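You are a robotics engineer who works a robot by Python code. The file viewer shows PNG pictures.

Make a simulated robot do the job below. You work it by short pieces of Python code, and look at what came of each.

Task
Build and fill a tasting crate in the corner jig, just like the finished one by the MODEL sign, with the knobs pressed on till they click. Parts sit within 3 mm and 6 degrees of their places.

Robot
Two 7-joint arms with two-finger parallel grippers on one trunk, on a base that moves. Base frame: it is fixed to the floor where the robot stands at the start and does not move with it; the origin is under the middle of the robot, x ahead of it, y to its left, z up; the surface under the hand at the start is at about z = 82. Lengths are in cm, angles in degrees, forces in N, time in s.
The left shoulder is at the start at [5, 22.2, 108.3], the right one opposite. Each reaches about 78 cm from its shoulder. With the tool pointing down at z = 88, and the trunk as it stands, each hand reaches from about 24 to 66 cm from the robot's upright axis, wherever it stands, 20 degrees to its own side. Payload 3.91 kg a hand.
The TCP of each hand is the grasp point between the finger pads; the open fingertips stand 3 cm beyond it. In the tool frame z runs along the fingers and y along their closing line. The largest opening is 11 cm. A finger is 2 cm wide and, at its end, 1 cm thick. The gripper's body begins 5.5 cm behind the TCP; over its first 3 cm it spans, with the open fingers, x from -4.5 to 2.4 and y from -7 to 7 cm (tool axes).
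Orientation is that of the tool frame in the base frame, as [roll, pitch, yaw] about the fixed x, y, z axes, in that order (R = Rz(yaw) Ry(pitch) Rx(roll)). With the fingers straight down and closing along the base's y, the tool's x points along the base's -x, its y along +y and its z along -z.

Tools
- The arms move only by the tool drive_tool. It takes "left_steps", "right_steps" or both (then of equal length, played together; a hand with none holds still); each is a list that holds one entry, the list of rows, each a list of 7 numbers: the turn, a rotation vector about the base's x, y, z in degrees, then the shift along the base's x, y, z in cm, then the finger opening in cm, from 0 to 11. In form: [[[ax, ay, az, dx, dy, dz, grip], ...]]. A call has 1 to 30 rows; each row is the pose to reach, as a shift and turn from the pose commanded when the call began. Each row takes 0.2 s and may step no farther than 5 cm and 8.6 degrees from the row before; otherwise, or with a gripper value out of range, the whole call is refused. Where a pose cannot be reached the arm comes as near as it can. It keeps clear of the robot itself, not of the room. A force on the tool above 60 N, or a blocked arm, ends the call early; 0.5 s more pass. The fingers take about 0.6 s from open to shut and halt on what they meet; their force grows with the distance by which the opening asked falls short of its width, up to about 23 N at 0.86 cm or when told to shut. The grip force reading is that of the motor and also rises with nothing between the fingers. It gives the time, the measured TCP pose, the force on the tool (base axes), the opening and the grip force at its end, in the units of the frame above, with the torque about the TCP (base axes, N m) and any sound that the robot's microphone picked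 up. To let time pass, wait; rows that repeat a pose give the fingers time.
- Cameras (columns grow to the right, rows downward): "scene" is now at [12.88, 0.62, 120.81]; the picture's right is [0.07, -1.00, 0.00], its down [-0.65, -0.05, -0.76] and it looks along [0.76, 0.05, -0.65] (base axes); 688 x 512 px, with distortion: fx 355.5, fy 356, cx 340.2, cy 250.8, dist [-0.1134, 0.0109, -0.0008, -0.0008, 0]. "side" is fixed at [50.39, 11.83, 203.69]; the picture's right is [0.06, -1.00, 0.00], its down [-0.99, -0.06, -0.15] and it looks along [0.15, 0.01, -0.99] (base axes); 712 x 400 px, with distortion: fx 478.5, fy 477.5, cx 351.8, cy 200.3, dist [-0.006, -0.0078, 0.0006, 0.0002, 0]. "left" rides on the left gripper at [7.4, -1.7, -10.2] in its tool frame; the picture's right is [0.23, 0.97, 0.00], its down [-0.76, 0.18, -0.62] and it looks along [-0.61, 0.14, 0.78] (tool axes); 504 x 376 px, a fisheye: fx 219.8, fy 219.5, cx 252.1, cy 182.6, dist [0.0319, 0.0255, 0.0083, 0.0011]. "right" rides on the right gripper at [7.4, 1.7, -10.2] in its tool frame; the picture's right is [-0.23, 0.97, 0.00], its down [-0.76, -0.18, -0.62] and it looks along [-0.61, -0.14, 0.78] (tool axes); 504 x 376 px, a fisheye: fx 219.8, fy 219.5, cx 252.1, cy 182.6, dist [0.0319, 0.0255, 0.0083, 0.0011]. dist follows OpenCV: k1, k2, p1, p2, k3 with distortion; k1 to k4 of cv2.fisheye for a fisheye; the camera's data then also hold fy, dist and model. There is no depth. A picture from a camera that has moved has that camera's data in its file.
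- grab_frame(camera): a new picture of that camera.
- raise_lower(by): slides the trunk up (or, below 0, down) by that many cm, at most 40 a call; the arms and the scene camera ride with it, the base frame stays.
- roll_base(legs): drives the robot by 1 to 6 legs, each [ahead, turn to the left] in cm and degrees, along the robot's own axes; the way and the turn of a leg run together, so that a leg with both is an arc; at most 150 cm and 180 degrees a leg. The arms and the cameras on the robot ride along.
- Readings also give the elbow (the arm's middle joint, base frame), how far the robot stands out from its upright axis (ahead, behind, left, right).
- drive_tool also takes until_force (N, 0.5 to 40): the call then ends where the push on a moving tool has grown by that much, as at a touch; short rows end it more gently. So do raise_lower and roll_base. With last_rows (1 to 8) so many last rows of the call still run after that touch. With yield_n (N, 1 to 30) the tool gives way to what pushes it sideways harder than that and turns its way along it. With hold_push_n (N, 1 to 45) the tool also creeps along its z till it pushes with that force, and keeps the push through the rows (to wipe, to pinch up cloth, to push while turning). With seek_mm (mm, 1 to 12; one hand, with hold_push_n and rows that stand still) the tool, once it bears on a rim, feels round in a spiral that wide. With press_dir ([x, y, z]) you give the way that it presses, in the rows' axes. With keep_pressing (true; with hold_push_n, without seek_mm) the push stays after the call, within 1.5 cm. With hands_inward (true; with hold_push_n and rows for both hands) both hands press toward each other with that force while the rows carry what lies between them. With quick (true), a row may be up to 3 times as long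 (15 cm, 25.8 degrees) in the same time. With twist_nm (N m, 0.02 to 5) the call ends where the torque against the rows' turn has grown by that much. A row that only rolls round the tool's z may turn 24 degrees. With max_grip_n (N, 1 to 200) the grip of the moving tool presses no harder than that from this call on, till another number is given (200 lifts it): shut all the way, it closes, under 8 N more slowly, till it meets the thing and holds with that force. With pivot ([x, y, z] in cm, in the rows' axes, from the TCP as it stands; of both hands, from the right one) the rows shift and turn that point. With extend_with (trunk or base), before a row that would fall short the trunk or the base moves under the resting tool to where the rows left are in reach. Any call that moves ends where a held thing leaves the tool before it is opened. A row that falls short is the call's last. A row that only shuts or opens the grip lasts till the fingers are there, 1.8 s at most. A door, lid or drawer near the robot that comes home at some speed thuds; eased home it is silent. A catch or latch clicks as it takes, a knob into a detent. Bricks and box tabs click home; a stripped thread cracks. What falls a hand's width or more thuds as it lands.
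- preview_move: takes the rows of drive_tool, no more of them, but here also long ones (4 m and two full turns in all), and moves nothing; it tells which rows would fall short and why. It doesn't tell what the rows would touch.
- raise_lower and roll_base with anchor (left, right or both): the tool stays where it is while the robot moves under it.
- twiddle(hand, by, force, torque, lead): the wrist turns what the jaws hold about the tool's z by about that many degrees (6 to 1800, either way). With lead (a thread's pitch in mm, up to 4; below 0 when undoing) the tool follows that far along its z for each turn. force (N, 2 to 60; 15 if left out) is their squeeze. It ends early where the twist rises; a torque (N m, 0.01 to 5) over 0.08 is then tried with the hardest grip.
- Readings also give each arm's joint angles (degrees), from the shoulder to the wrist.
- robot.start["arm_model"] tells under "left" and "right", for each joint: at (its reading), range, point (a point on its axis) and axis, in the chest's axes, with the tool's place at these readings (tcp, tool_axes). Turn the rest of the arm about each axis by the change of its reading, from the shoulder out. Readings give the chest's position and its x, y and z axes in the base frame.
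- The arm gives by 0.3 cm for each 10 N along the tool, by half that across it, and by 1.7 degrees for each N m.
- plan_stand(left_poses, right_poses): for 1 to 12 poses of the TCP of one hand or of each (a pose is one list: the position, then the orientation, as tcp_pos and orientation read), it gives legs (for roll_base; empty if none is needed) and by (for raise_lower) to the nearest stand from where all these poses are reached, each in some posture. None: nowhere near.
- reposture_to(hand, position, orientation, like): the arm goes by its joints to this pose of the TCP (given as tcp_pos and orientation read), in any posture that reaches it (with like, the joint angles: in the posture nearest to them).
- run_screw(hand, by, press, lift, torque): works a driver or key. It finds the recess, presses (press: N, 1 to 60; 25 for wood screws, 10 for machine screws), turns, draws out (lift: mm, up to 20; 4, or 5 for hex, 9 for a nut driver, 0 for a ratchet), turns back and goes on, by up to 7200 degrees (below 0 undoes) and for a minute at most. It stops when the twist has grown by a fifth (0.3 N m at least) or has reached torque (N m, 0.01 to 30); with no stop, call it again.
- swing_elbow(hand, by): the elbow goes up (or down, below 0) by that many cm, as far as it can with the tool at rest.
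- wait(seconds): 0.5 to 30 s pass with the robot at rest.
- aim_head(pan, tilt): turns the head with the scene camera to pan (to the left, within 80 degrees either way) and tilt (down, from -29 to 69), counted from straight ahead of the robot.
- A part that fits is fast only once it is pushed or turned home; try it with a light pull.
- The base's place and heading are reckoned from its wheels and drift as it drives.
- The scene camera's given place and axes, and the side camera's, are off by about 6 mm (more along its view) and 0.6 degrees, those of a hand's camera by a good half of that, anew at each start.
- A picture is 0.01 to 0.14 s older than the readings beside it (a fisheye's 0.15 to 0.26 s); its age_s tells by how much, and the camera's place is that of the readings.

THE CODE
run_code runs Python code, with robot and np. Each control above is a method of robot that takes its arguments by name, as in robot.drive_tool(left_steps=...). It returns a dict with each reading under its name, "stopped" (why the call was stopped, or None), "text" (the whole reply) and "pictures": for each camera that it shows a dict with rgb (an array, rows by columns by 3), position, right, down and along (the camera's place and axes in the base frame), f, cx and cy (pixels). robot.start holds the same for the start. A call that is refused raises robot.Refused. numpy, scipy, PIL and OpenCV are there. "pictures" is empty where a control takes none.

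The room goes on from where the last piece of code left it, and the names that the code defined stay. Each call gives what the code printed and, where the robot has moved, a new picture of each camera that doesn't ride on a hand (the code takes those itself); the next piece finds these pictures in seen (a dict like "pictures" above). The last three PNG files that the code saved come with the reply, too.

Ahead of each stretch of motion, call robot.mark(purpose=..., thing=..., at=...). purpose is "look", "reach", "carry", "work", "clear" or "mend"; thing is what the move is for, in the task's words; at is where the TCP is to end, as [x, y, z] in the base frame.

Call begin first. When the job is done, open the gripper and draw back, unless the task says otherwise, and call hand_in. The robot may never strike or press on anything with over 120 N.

Request:
begin()

```text
The code runs in /workdir/runs/start0.
t: 0.0
left_tcp_pos: [29.64, 17.05, 113.02]
left_orientation: [180.0, 0.0, 179.9]
left_force: [-0.7, -0.2, 0.2]
left_torque: [-0.03, -0.01, 0.0]
left_width: 10.97
left_grip_force: 0.2
left_joint angles: [138.2, 47.7, -95.1, 115.6, 133.1, -103.0, 71.6]
left_elbow: [19.81, 42.78, 124.04]
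right_tcp_pos: [33.77, -5.92, 105.98]
right_orientation: [-180.0, -0.1, 179.9]
right_force: [0.3, 0.0, -0.7]
right_torque: [0.03, 0.0, -0.05]
right_width: 10.99
right_grip_force: 0.1
right_joint angles: [103.8, 25.1, -71.4, 109.7, -69.0, 108.0, -89.9]
right_elbow: [31.79, -33.05, 115.66]
trunk travel left (down, up): [-32.5, 15.7]
robot x, y, heading: [-0.03, -0.08, 0.1]
stands out: [39.1, 29.3, 49.0, 39.4]
chest position: [0.03, 0.04, 108.32]
chest axes: [[1.0, 0.0, 0.0], [0.0, 1.0, 0.0], [0.0, 0.0, 1.0]]
head pan, tilt: [4.0, 40.6]
at 0 s; pictures: scene, side
```

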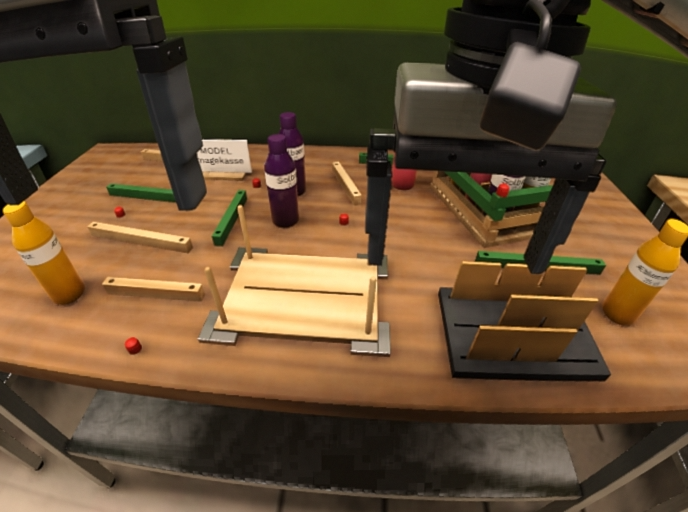

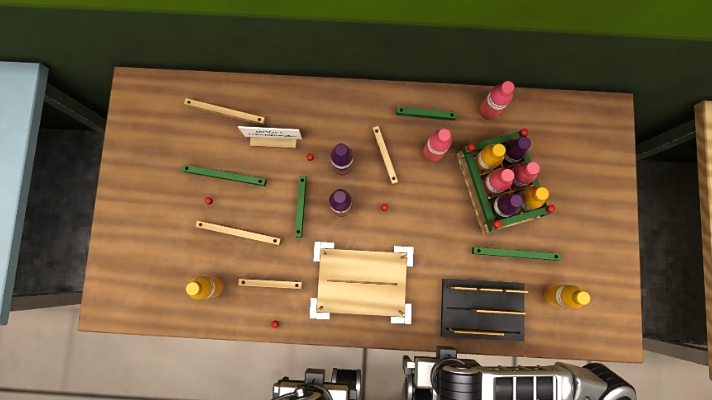

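```python
import cv2, os
from PIL import Image
print(robot.start.keys())
P0=robot.start['pictures']
for k,v in P0.items():
    print(k,{a:(b if a!='rgb' else b.shape) for a,b in v.items()})
def save(name,rgb,box=None,s=1):
    im=rgb
    if box is not None:
        x0,y0,x1,y1=box; im=rgb[y0:y1,x0:x1]
    im=cv2.resize(np.ascontiguousarray(im),None,fx=s,fy=s,interpolation=cv2.INTER_CUBIC)
    Image.fromarray(im).save(name)
save('a.png',P0['side']['rgb'],(420,60,620,260),5)
save('b.png',P0['scene']['rgb'],(400,130,688,390),4)
save('c.png',P0['side']['rgb'],(160,80,460,350),4)
print(robot.start['arm_model'])
print(os.getcwd())
```

```text
dict_keys(['stopped', 'text', 't', 'left_tcp_pos', 'left_orientation', 'left_force', 'left_torque', 'left_width', 'left_grip_force', 'left_joint angles', 'left_elbow', 'right_tcp_pos', 'right_orientation', 'right_force', 'right_torque', 'right_width', 'right_grip_force', 'right_joint angles', 'right_elbow', 'trunk travel left (down, up)', 'robot x, y, heading', 'stands out', 'chest position', 'chest axes', 'head pan, tilt', 'pictures', 'arm_model'])
scene {'position': array([ 12.88,   0.62, 120.81]), 'right': array([ 0.0699, -0.9976,  0.    ]), 'down': array([-0.6487, -0.0455, -0.7597]), 'along': array([ 0.7578,  0.0531, -0.6503]), 'f': 355.5, 'cx': 340.2, 'cy': 250.8, 'fy': 356.0, 'dist': array([-0.1134,  0.0109, -0.0008, -0.0008,  0.    ]), 'model': 'radial', 'age_s': 0.054, 'rgb': (512, 688, 3)}
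right {'position': array([ 26.12,  -4.13, 116.19]), 'right': array([ 0.2277,  0.9737, -0.    ]), 'down': array([ 0.7615, -0.178 ,  0.6233]), 'along': array([ 0.607 , -0.1419, -0.7819]), 'f': 219.8, 'cx': 252.1, 'cy': 182.6, 'fy': 219.5, 'dist': array([0.0319, 0.0255, 0.0083, 0.0011]), 'model': 'fisheye', 'age_s': 0.22, 'rgb': (376, 504, 3)}
left {'position': array([ 22.02,  15.37, 123.15]), 'right': array([-2.258e-01,  9.741e-01, -9.000e-04]), 'down': array([0.7618, 0.1772, 0.6231]), 'along': array([ 0.6072,  0.14  , -0.7821]), 'f': 219.8, 'cx': 252.1, 'cy': 182.6, 'fy': 219.5, 'dist': array([0.0319, 0.0255, 0.0083, 0.0011]), 'model': 'fisheye', 'age_s': 0.2, 'rgb': (376, 504, 3)}
side {'position': array([ 50.39,  11.83, 203.69]), 'right': array([ 0.0579, -0.9983,  0.    ]), 'down': array([-0.9867, -0.0572, -0.1522]), 'along': array([ 0.1519,  0.0088, -0.9884]), 'f': 478.5, 'cx': 351.8, 'cy': 200.3, 'fy': 477.5, 'dist': array([-0.006 , -0.0078,  0.0006,  0.0002,  0.    ]), 'model': 'radial', 'age_s': 0.038, 'rgb': (400, 712, 3)}
{'left': {'at': [138.24, 47.67, -95.05, 115.58, 133.08, -103.01, 71.59], 'range': [[-66.0, 170.0], [-23.0, 147.0], [-147.0, 147.0], [2.0, 144.0], [-164.0, 164.0], [-115.0, 115.0], [-172.0, 172.0]], 'point': [[5.0, 15.78, 0.0], [5.0, 22.22, 0.0], [9.0, 28.82, 4.48], [19.46, 42.88, 15.93], [23.59, 35.12, 19.34], [29.62, 17.02, 23.76], [29.61, 17.02, 18.26]], 'axis': [[0.0, -1.0, 0.0], [-0.746, 0.0, 0.666], [-0.4485, -0.7393, -0.5023], [0.6997, 0.0593, -0.7119], [-0.3079, 0.9243, -0.2257], [-0.9488, -0.3159, 0.0006], [0.0004, 0.0006, 1.0]], 'slides': [False, False, False, False, False, False, False], 'tcp': [29.61, 17.01, 4.76], 'tool_axes': [[-1.0, 0.0, 0.0004], [0.0, 1.0, -0.0006], [-0.0004, -0.0006, -1.0]]}, 'right': {'at': [103.8, 25.11, -71.35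, 109.74, -69.01, 107.99, -89.86], 'range': [[-66.0, 170.0], [-23.0, 147.0], [-147.0, 147.0], [2.0, 144.0], [-164.0, 164.0], [-115.0, 115.0], [-172.0, 172.0]], 'point': [[5.0, -15.78, 0.0], [5.0, -22.22, 0.0], [12.85, -26.01, 1.93], [31.8, -33.14, 7.24], [33.65, -24.59, 10.77], [33.63, -5.97, 16.84], [33.63, -5.97, 11.34]], 'axis': [[0.0, -1.0, 0.0], [0.2385, 0.0, -0.9711], [0.8794, -0.4244, 0.216], [-0.3578, -0.2896, 0.8878], [-0.0013, 0.9509, 0.3096], [-1.0, -0.0014, 0.0001], [-0.0001, 0.0008, -1.0]], 'slides': [False, False, False, False, False, False, False], 'tcp': [33.63, -5.96, -2.16], 'tool_axes': [[-1.0, 0.0011, 0.0001], [0.0011, 1.0, 0.0008], [-0.0001, 0.0008, -1.0]]}}
/workdir/runs/start0
at 0 s; pictures: a.png, b.png, c.png
```

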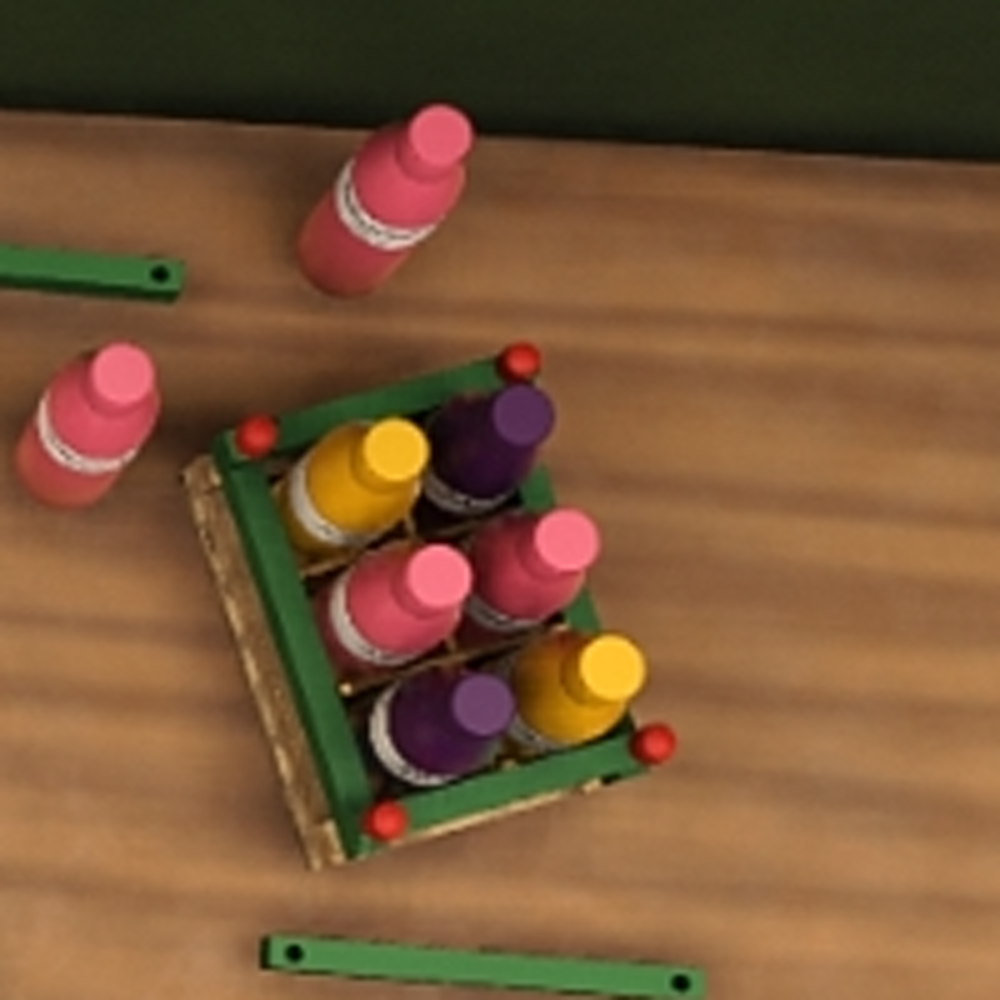

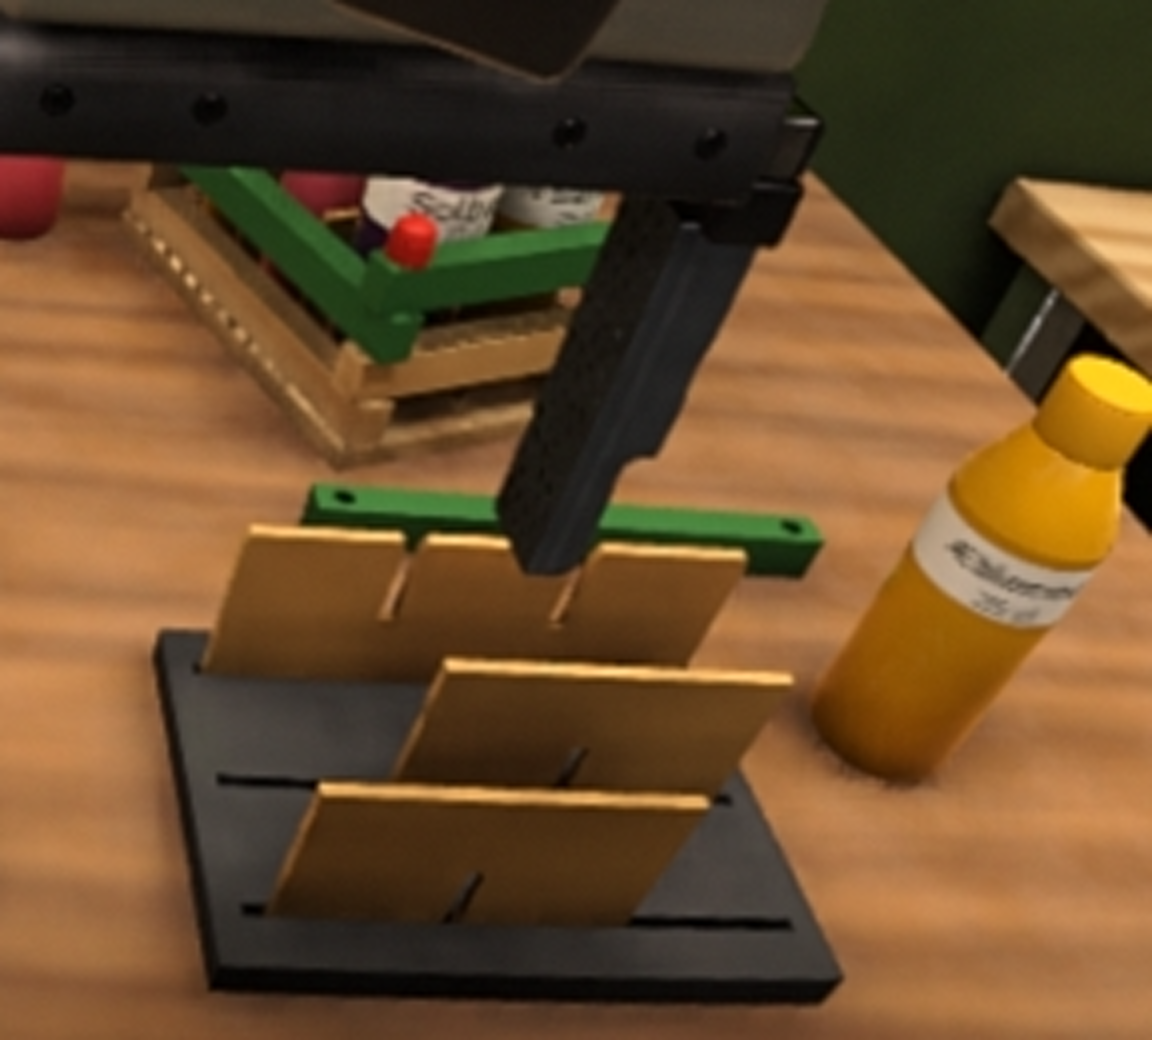

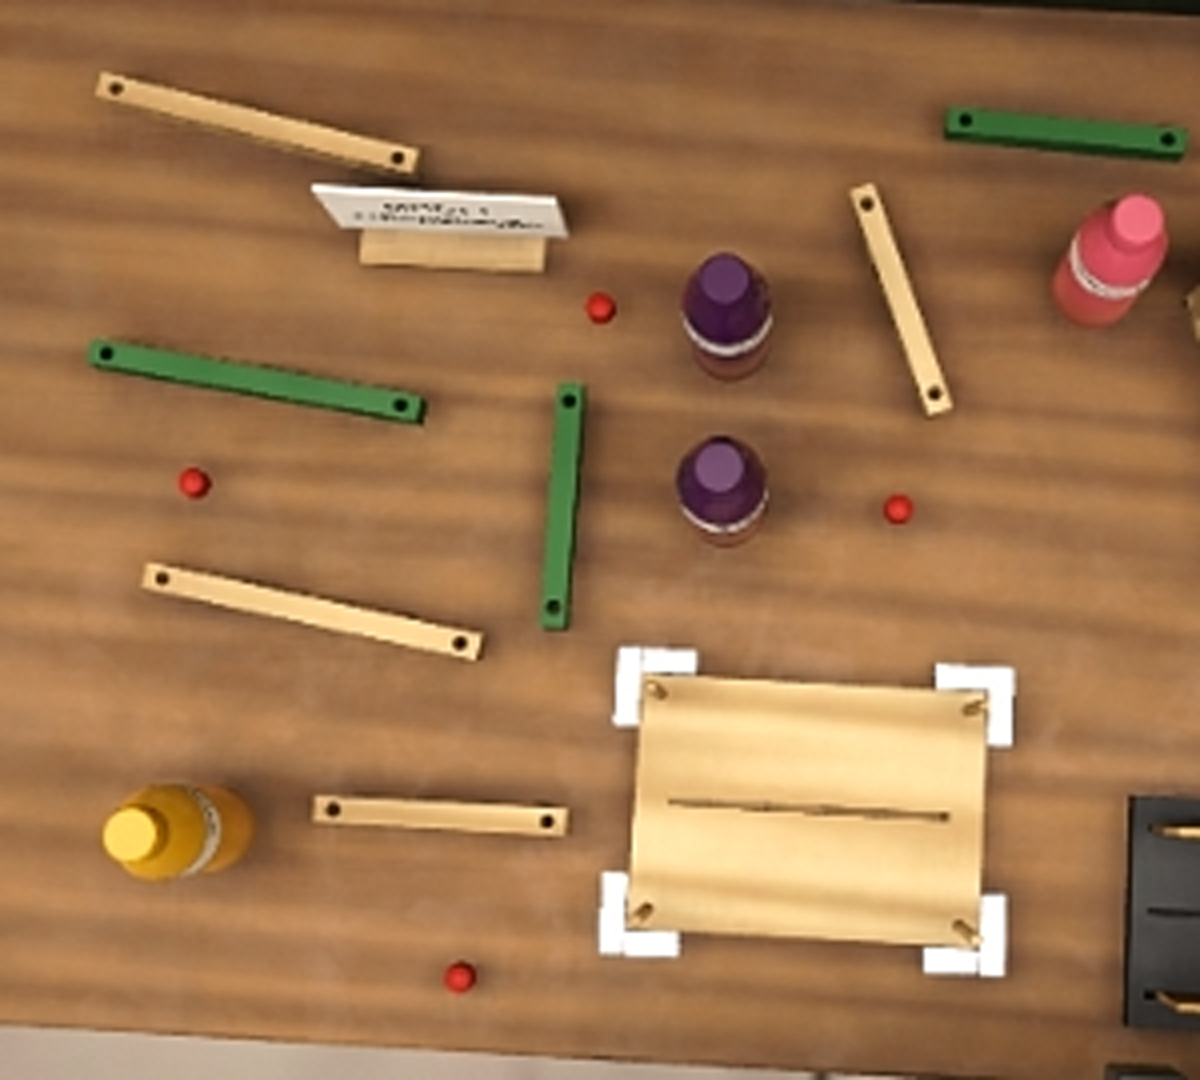

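```python
save('a.png',P0['left']['rgb'],None,2.5)
save('b.png',P0['right']['rgb'],None,2.5)
save('c.png',P0['scene']['rgb'],(0,100,420,380),3)
```

```text
at 0 s; pictures: a.png, b.png, c.png
```

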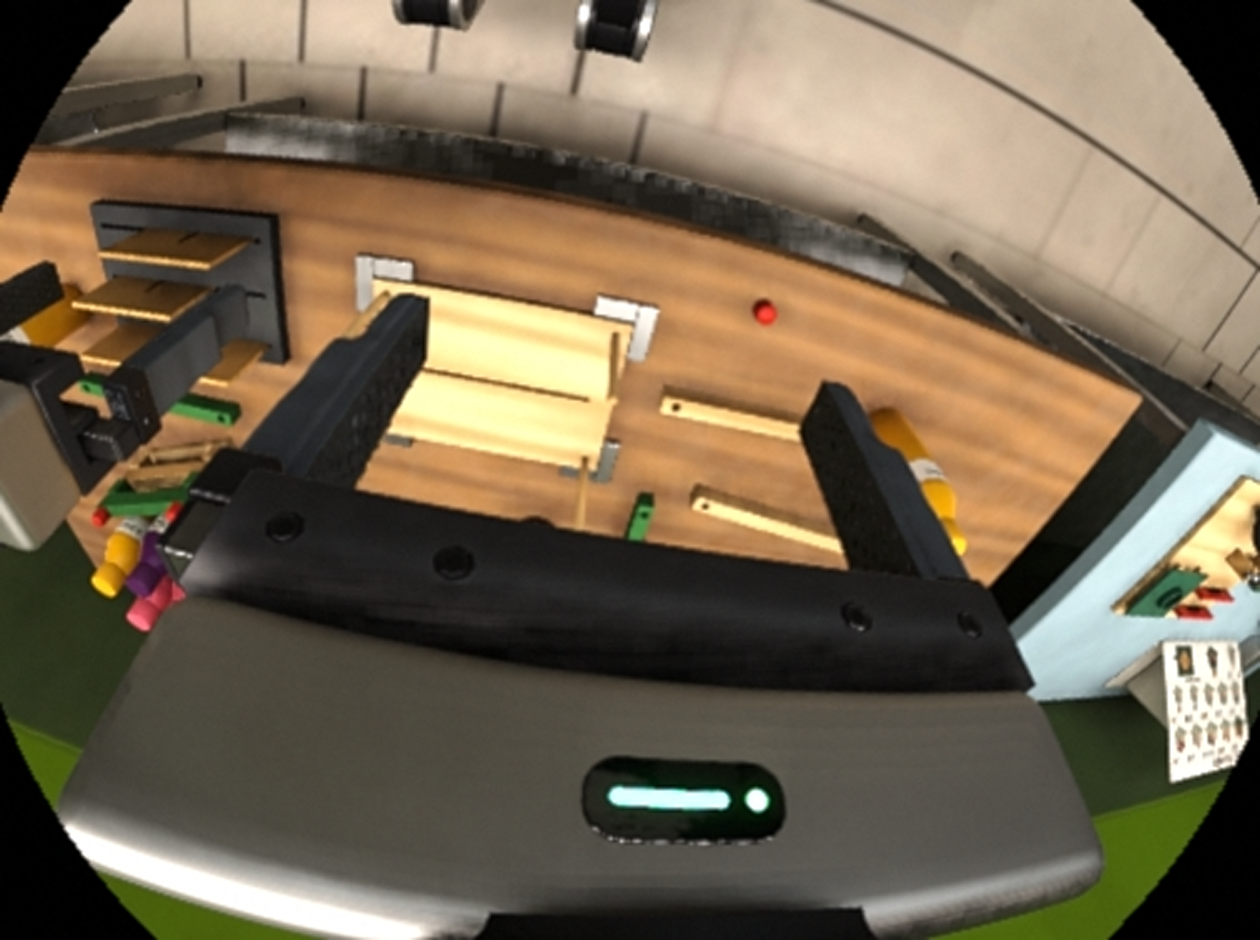

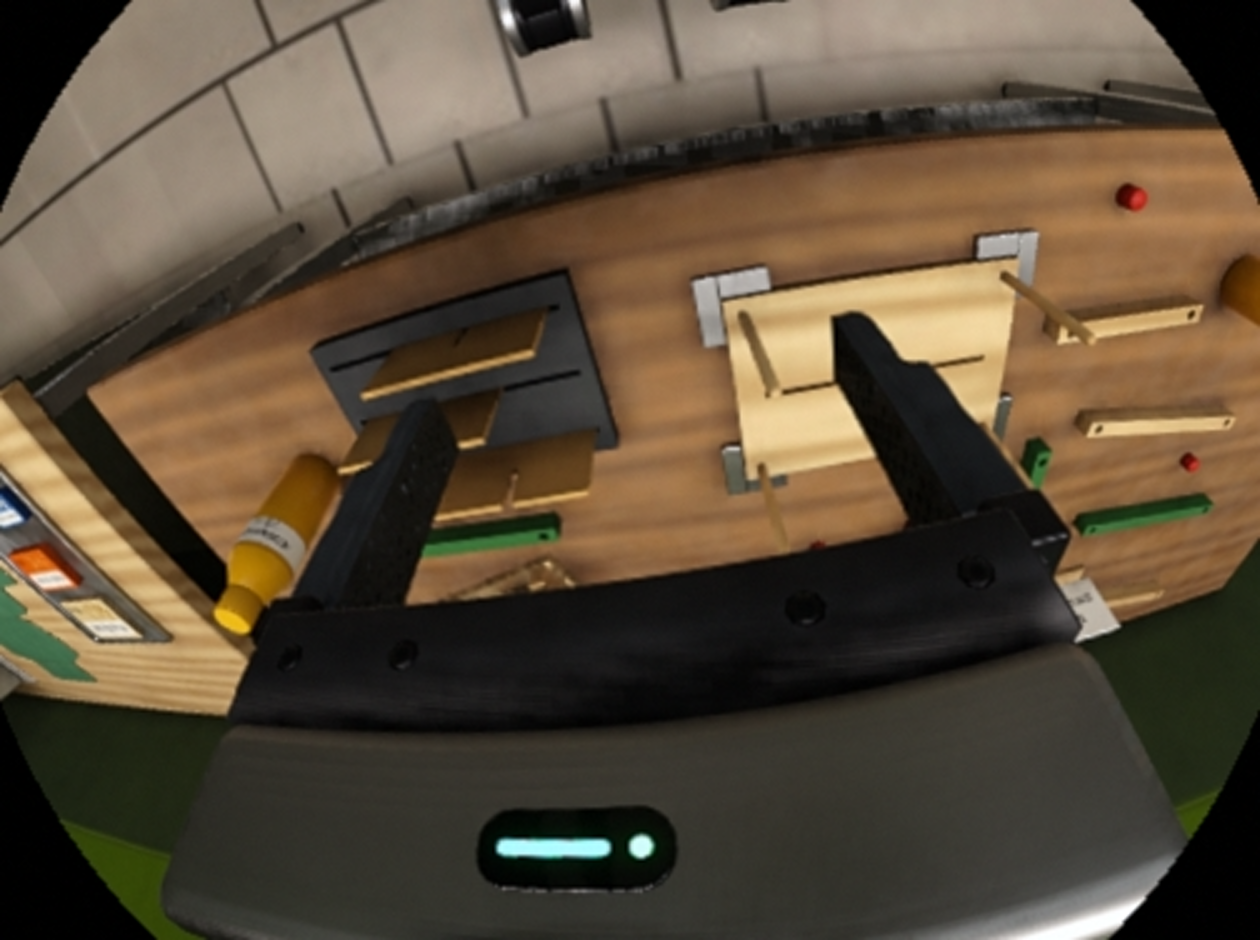

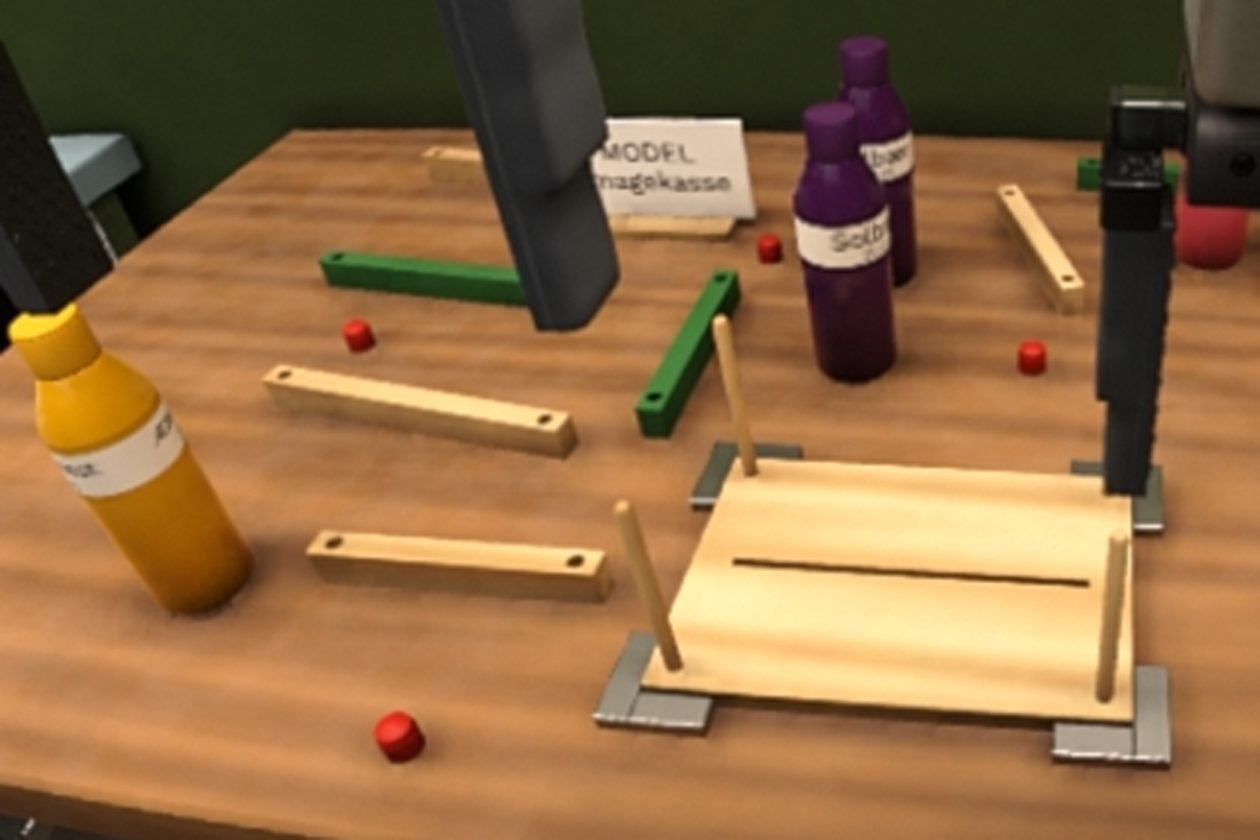

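```python
from scipy.spatial.transform import Rotation as Rot
from scipy.optimize import least_squares
def camR(p): 
    R=np.array([p['right'],p['down'],p['along']],float).T
    u,s,vt=np.linalg.svd(R); return u@vt
def Kof(p): return np.array([[p['f'],0,p['cx']],[0,p['fy'],p['cy']],[0,0,1.]])
def proj_c(p,Xc):
    Xc=np.atleast_2d(Xc); d=p['dist']
    if p['model']=='fisheye':
        r=np.hypot(Xc[:,0],Xc[:,1]); th=np.arctan2(r,Xc[:,2])
        td=th*(1+d[0]*th**2+d[1]*th**4+d[2]*th**6+d[3]*th**8)
        s=td/np.maximum(r,1e-9)
        x=Xc[:,0]*s; y=Xc[:,1]*s
    else:
        a=Xc[:,0]/Xc[:,2]; b=Xc[:,1]/Xc[:,2]; r2=a*a+b*b
        k=1+d[0]*r2+d[1]*r2**2+d[4]*r2**3
        x=a*k+2*d[2]*a*b+d[3]*(r2+2*a*a); y=b*k+d[2]*(r2+2*b*b)+2*d[3]*a*b
    return np.c_[x*p['f']+p['cx'],y*p['fy']+p['cy']]
def proj(p,X):
    return proj_c(p,(np.atleast_2d(X)-p['position'])@camR(p))
def ray_c(p,uv):
    uv=np.atleast_2d(np.array(uv,float)); d=p['dist']
    x=(uv[:,0]-p['cx'])/p['f']; y=(uv[:,1]-p['cy'])/p['fy']
    if p['model']=='fisheye':
        td=np.hypot(x,y); th=td.copy()
        for _ in range(30):
            f=th*(1+d[0]*th**2+d[1]*th**4+d[2]*th**6+d[3]*th**8)-td
            th-=f/(1+3*d[0]*th**2+5*d[1]*th**4+7*d[2]*th**6+9*d[3]*th**8)
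        s=np.sin(th)/np.maximum(td,1e-9)
        return np.c_[x*s,y*s,np.cos(th)]
    a,b=x.copy(),y.copy()
    for _ in range(60):
        r2=a*a+b*b; k=1+d[0]*r2+d[1]*r2**2+d[4]*r2**3
        a,b=(x-(2*d[2]*a*b+d[3]*(r2+2*a*a)))/k,(y-(d[2]*(r2+2*b*b)+2*d[3]*a*b))/k
    v=np.c_[a,b,np.ones_like(a)]; return v/np.linalg.norm(v,axis=1)[:,None]
def ray(p,uv): return ray_c(p,uv)@camR(p).T
def onz(p,uv,z):
    r=ray(p,uv); t=(z-p['position'][2])/r[:,2]; return p['position']+r*t[:,None]
def tri(obs):
    A=np.zeros((3,3)); b=np.zeros(3)
    for p,uv in obs:
        r=ray(p,uv)[0]; M=np.eye(3)-np.outer(r,r); A+=M; b+=M@p['position']
    X=np.linalg.solve(A,b)
    return X,[np.round(proj(p,X)[0]-uv,1) for p,uv in obs]
def ortho(p,z,x0,x1,y0,y1,s=20,rgb=None):
    # top view: up=+x, left=+y
    xs=x1-(np.arange(int((x1-x0)*s))+.5)/s; ys=y1-(np.arange(int((y1-y0)*s))+.5)/s
    Y,X=np.meshgrid(ys,xs); uv=proj(p,np.c_[X.ravel(),Y.ravel(),np.full(X.size,z)]).astype(np.float32)
    return cv2.remap(p['rgb'] if rgb is None else rgb,uv[:,0].reshape(X.shape),uv[:,1].reshape(X.shape),cv2.INTER_CUBIC)
def zoom(p,box,s,name=None,grid=10,pts=None):
    x0,y0,x1,y1=box
    M=np.array([[s,0,-x0*s+ (s-1)/2],[0,s,-y0*s+(s-1)/2]],float)
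    im=cv2.warpAffine(p['rgb'],M,(int((x1-x0)*s),int((y1-y0)*s)),flags=cv2.INTER_CUBIC)
    if grid:
        for u in range(int(np.ceil(x0/grid))*grid,x1,grid):
            X=int(round((u-x0)*s+(s-1)/2)); cv2.line(im,(X,0),(X,8),(0,255,255),1); cv2.putText(im,str(u),(X-10,20),0,.35,(0,255,255),1)
        for v in range(int(np.ceil(y0/grid))*grid,y1,grid):
            Y=int(round((v-y0)*s+(s-1)/2)); cv2.line(im,(0,Y),(8,Y),(0,255,255),1); cv2.putText(im,str(v),(10,Y+4),0,.35,(0,255,255),1)
    if pts is not None:
        for u,v in pts:
            c=(int(round((u-x0)*s+(s-1)/2)),int(round((v-y0)*s+(s-1)/2))); cv2.drawMarker(im,c,(0,200,255),cv2.MARKER_CROSS,9,1)
    if name: Image.fromarray(im).save(name)
    return im
# noise: average several frames
fr=robot.grab_frame(camera='side'); print(fr.keys()); print(fr['text'])
def grab(cam,n=4):
    ims=[]
    for i in range(n):
        r=robot.grab_frame(camera=cam); p=dict(r['pictures'][cam]); ims.append(p['rgb'].astype(np.float32))
    p['rgb']=np.clip(np.mean(ims,0)+.5,0,255).astype(np.uint8); p['sd']=float(np.std(ims,0).mean()); return p
S0={c:grab(c,6) for c in ['side','scene','left','right']}
print({c:S0[c]['sd'] for c in S0})
for c in S0: print(c,S0[c]['position'],S0[c]['along'])
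def sp(x,y,x0,y0,s): return np.array([x0+(x+.5)/s-.5,y0+(y+.5)/s-.5])
sd=lambda x,y: sp(x,y,160,80,4); sc=lambda x,y: sp(x,y,0,100,3); lf=lambda x,y: sp(x,y,0,0,2.5)
L={'knobA':[('side',sd(459,977)),('scene',sc(399,737)),('left',lf(765,312)),('right',lf(1131,197))],
'SW1h1':[('side',sd(333,809)),('scene',sc(334,543)),('right',lf(1193,314))],
'SW1h2':[('side',sd(547,821)),('scene',sc(575,561)),('left',lf(677,407))],
'LW1h1':[('side',sd(162,578)),('scene',sc(285,374)),('right',lf(1227,422))],
'LW1h2':[('side',sd(459,642)),('scene',sc(544,419)),('left',lf(705,506)),('right',lf(1099,428))],
'pNLb':[('side',sd(646,910)),('scene',sc(673,665)),('left',lf(615,336)),('right',lf(1005,275))],
'pNLt':[('scene',sc(622,507)),('left',lf(612,402)),('right',lf(1091,340))],
'pNRb':[('side',sd(958,928)),('scene',sc(1104,698)),('right',lf(743,316))],
'pNRt':[('scene',sc(1118,538)),('right',lf(774,391))],
'pFLb':[('side',sd(660,692)),('scene',sc(750,472)),('left',lf(585,459))],
'pFRb':[('side',sd(966,710)),('right',lf(763,467))],
}
for k,o in L.items():
    X,e=tri([(P0[c],uv) for c,uv in o]); print(k,X.round(2),e)
```

```text
dict_keys(['stopped', 'text', 'taken', 'pictures'])
taken
{'side': 0.6932463049888611, 'scene': 0.6915950179100037, 'left': 3.2322897911071777, 'right': 4.954907417297363}
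side [ 50.39  11.83 203.69] [ 0.1519  0.0088 -0.9884]
scene [ 12.88   0.62 120.81] [ 0.7578  0.0531 -0.6503]
left [ 22.02  15.37 123.15] [ 0.6072  0.14   -0.7821]
right [ 26.12  -4.13 116.19] [ 0.607  -0.1419 -0.7819]
knobA [36.9  30.12 82.23] [array([0.4, 0.7]), array([-1.7, -1.2]), array([0.6, 1.5]), array([-2.2, -1. ])]
SW1h1 [46.78 38.54 83.91] [array([0.1, 0.4]), array([-2.4, -1.8]), array([-2. , -0.4])]
SW1h2 [46.91 25.26 83.09] [array([ 0.6, -0.1]), array([-0.8,  0.9]), array([0.1, 0.7])]
LW1h1 [60.53 50.54 83.87] [array([0.4, 0. ]), array([-2.4, -1. ]), array([-1.4, -0.1])]
LW1h2 [57.49 31.47 83.59] [array([0.9, 0.6]), array([-1.9, -0.6]), array([1.1, 1.3]), array([-2.2, -0.6])]
pNLb [41.67 18.75 82.83] [array([0.7, 0.7]), array([-2.2, -1.6]), array([0.9, 1.4]), array([-2.6, -1.2])]
pNLt [41.41 18.44 92.95] [array([-2.5, -2. ]), array([-0.7,  0.7]), array([-2. , -2.1])]
pNRb [41.86 -0.55 82.36] [array([ 0.6, -0.2]), array([-3.5, -2.7]), array([-2.4, -1.8])]
pNRt [41.4  -0.68 92.79] [array([-2.8, -2.7]), array([-3. , -1.8])]
pFLb [55.31 18.7  82.01] [array([1.2, 0. ]), array([-0.6,  0.6]), array([0.8, 0.6])]
pFRb [55.22 -0.2  83.05] [array([-0.3,  0.1]), array([-0.3,  0.1])]
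at 0 s; pictures: none, as the robot has not moved
```

```python
zoom(S0['side'],(300,232,424,332),10,'a.png')
zoom(S0['scene'],(190,195,400,365),6,'b.png')
zoom(S0['right'],(270,70,500,230),6,'c.png')
```

```text
at 0 s; pictures: a.png, b.png, c.png
```

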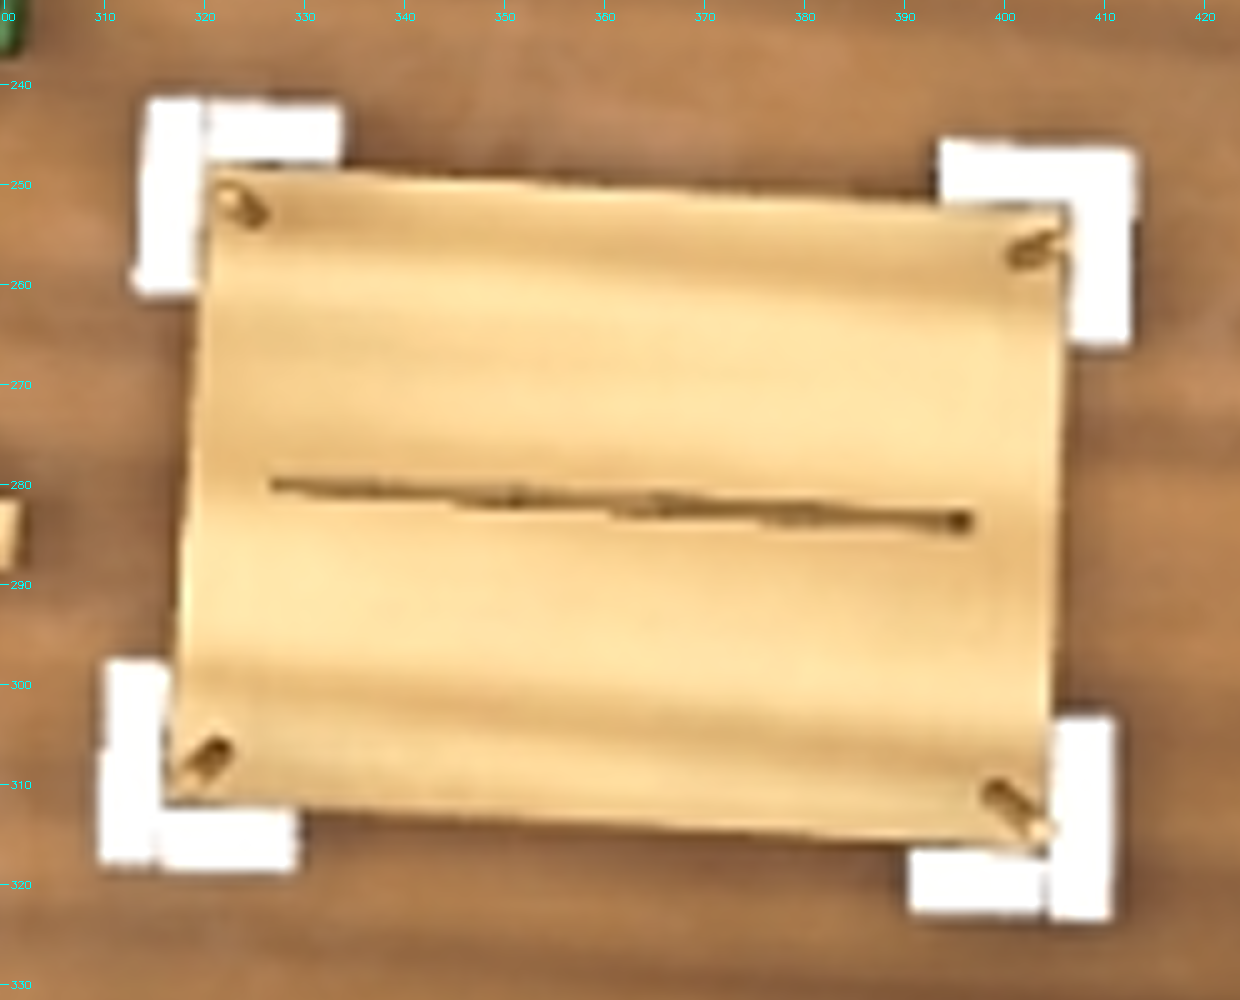

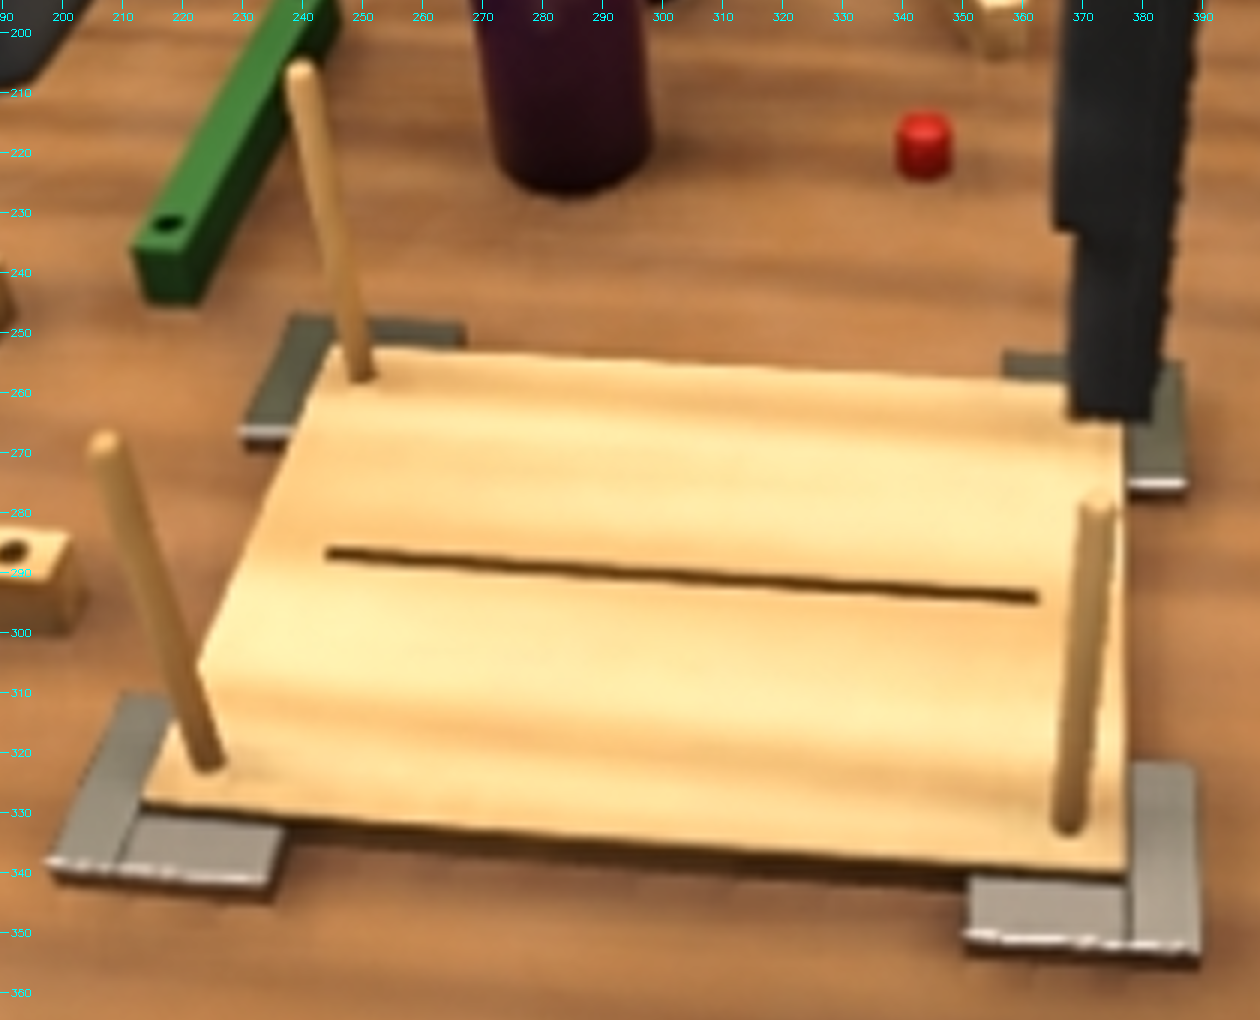

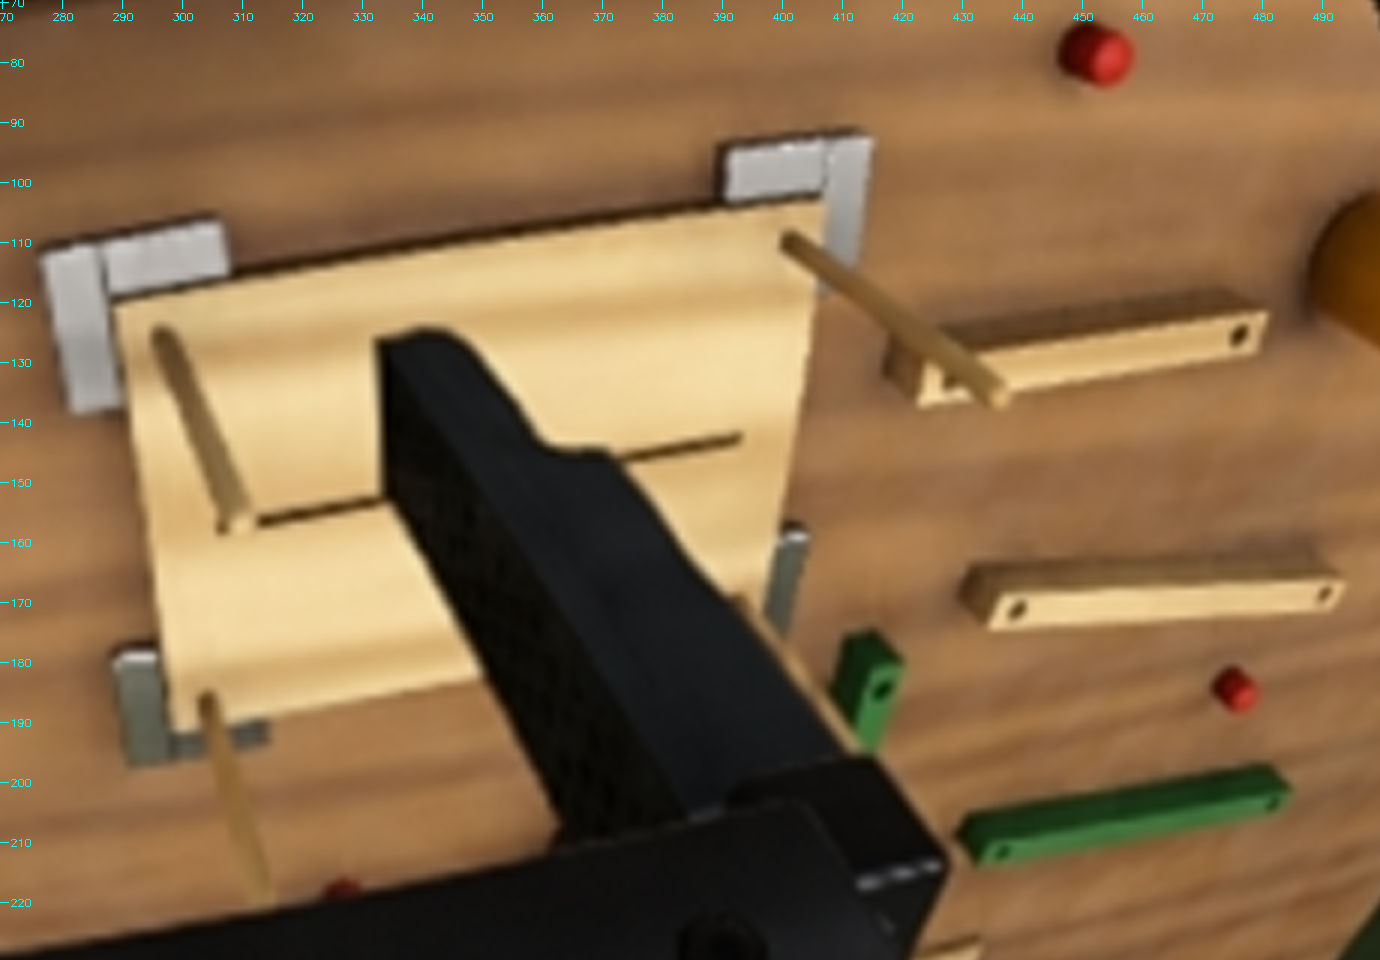

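```python
zoom(S0['left'],(20,70,340,230),4,'a.png')
zoom(S0['right'],(110,95,260,235),8,'b.png')
zoom(S0['side'],(432,235,602,350),8,'c.png')
```

```text
at 0 s; pictures: a.png, b.png, c.png
```

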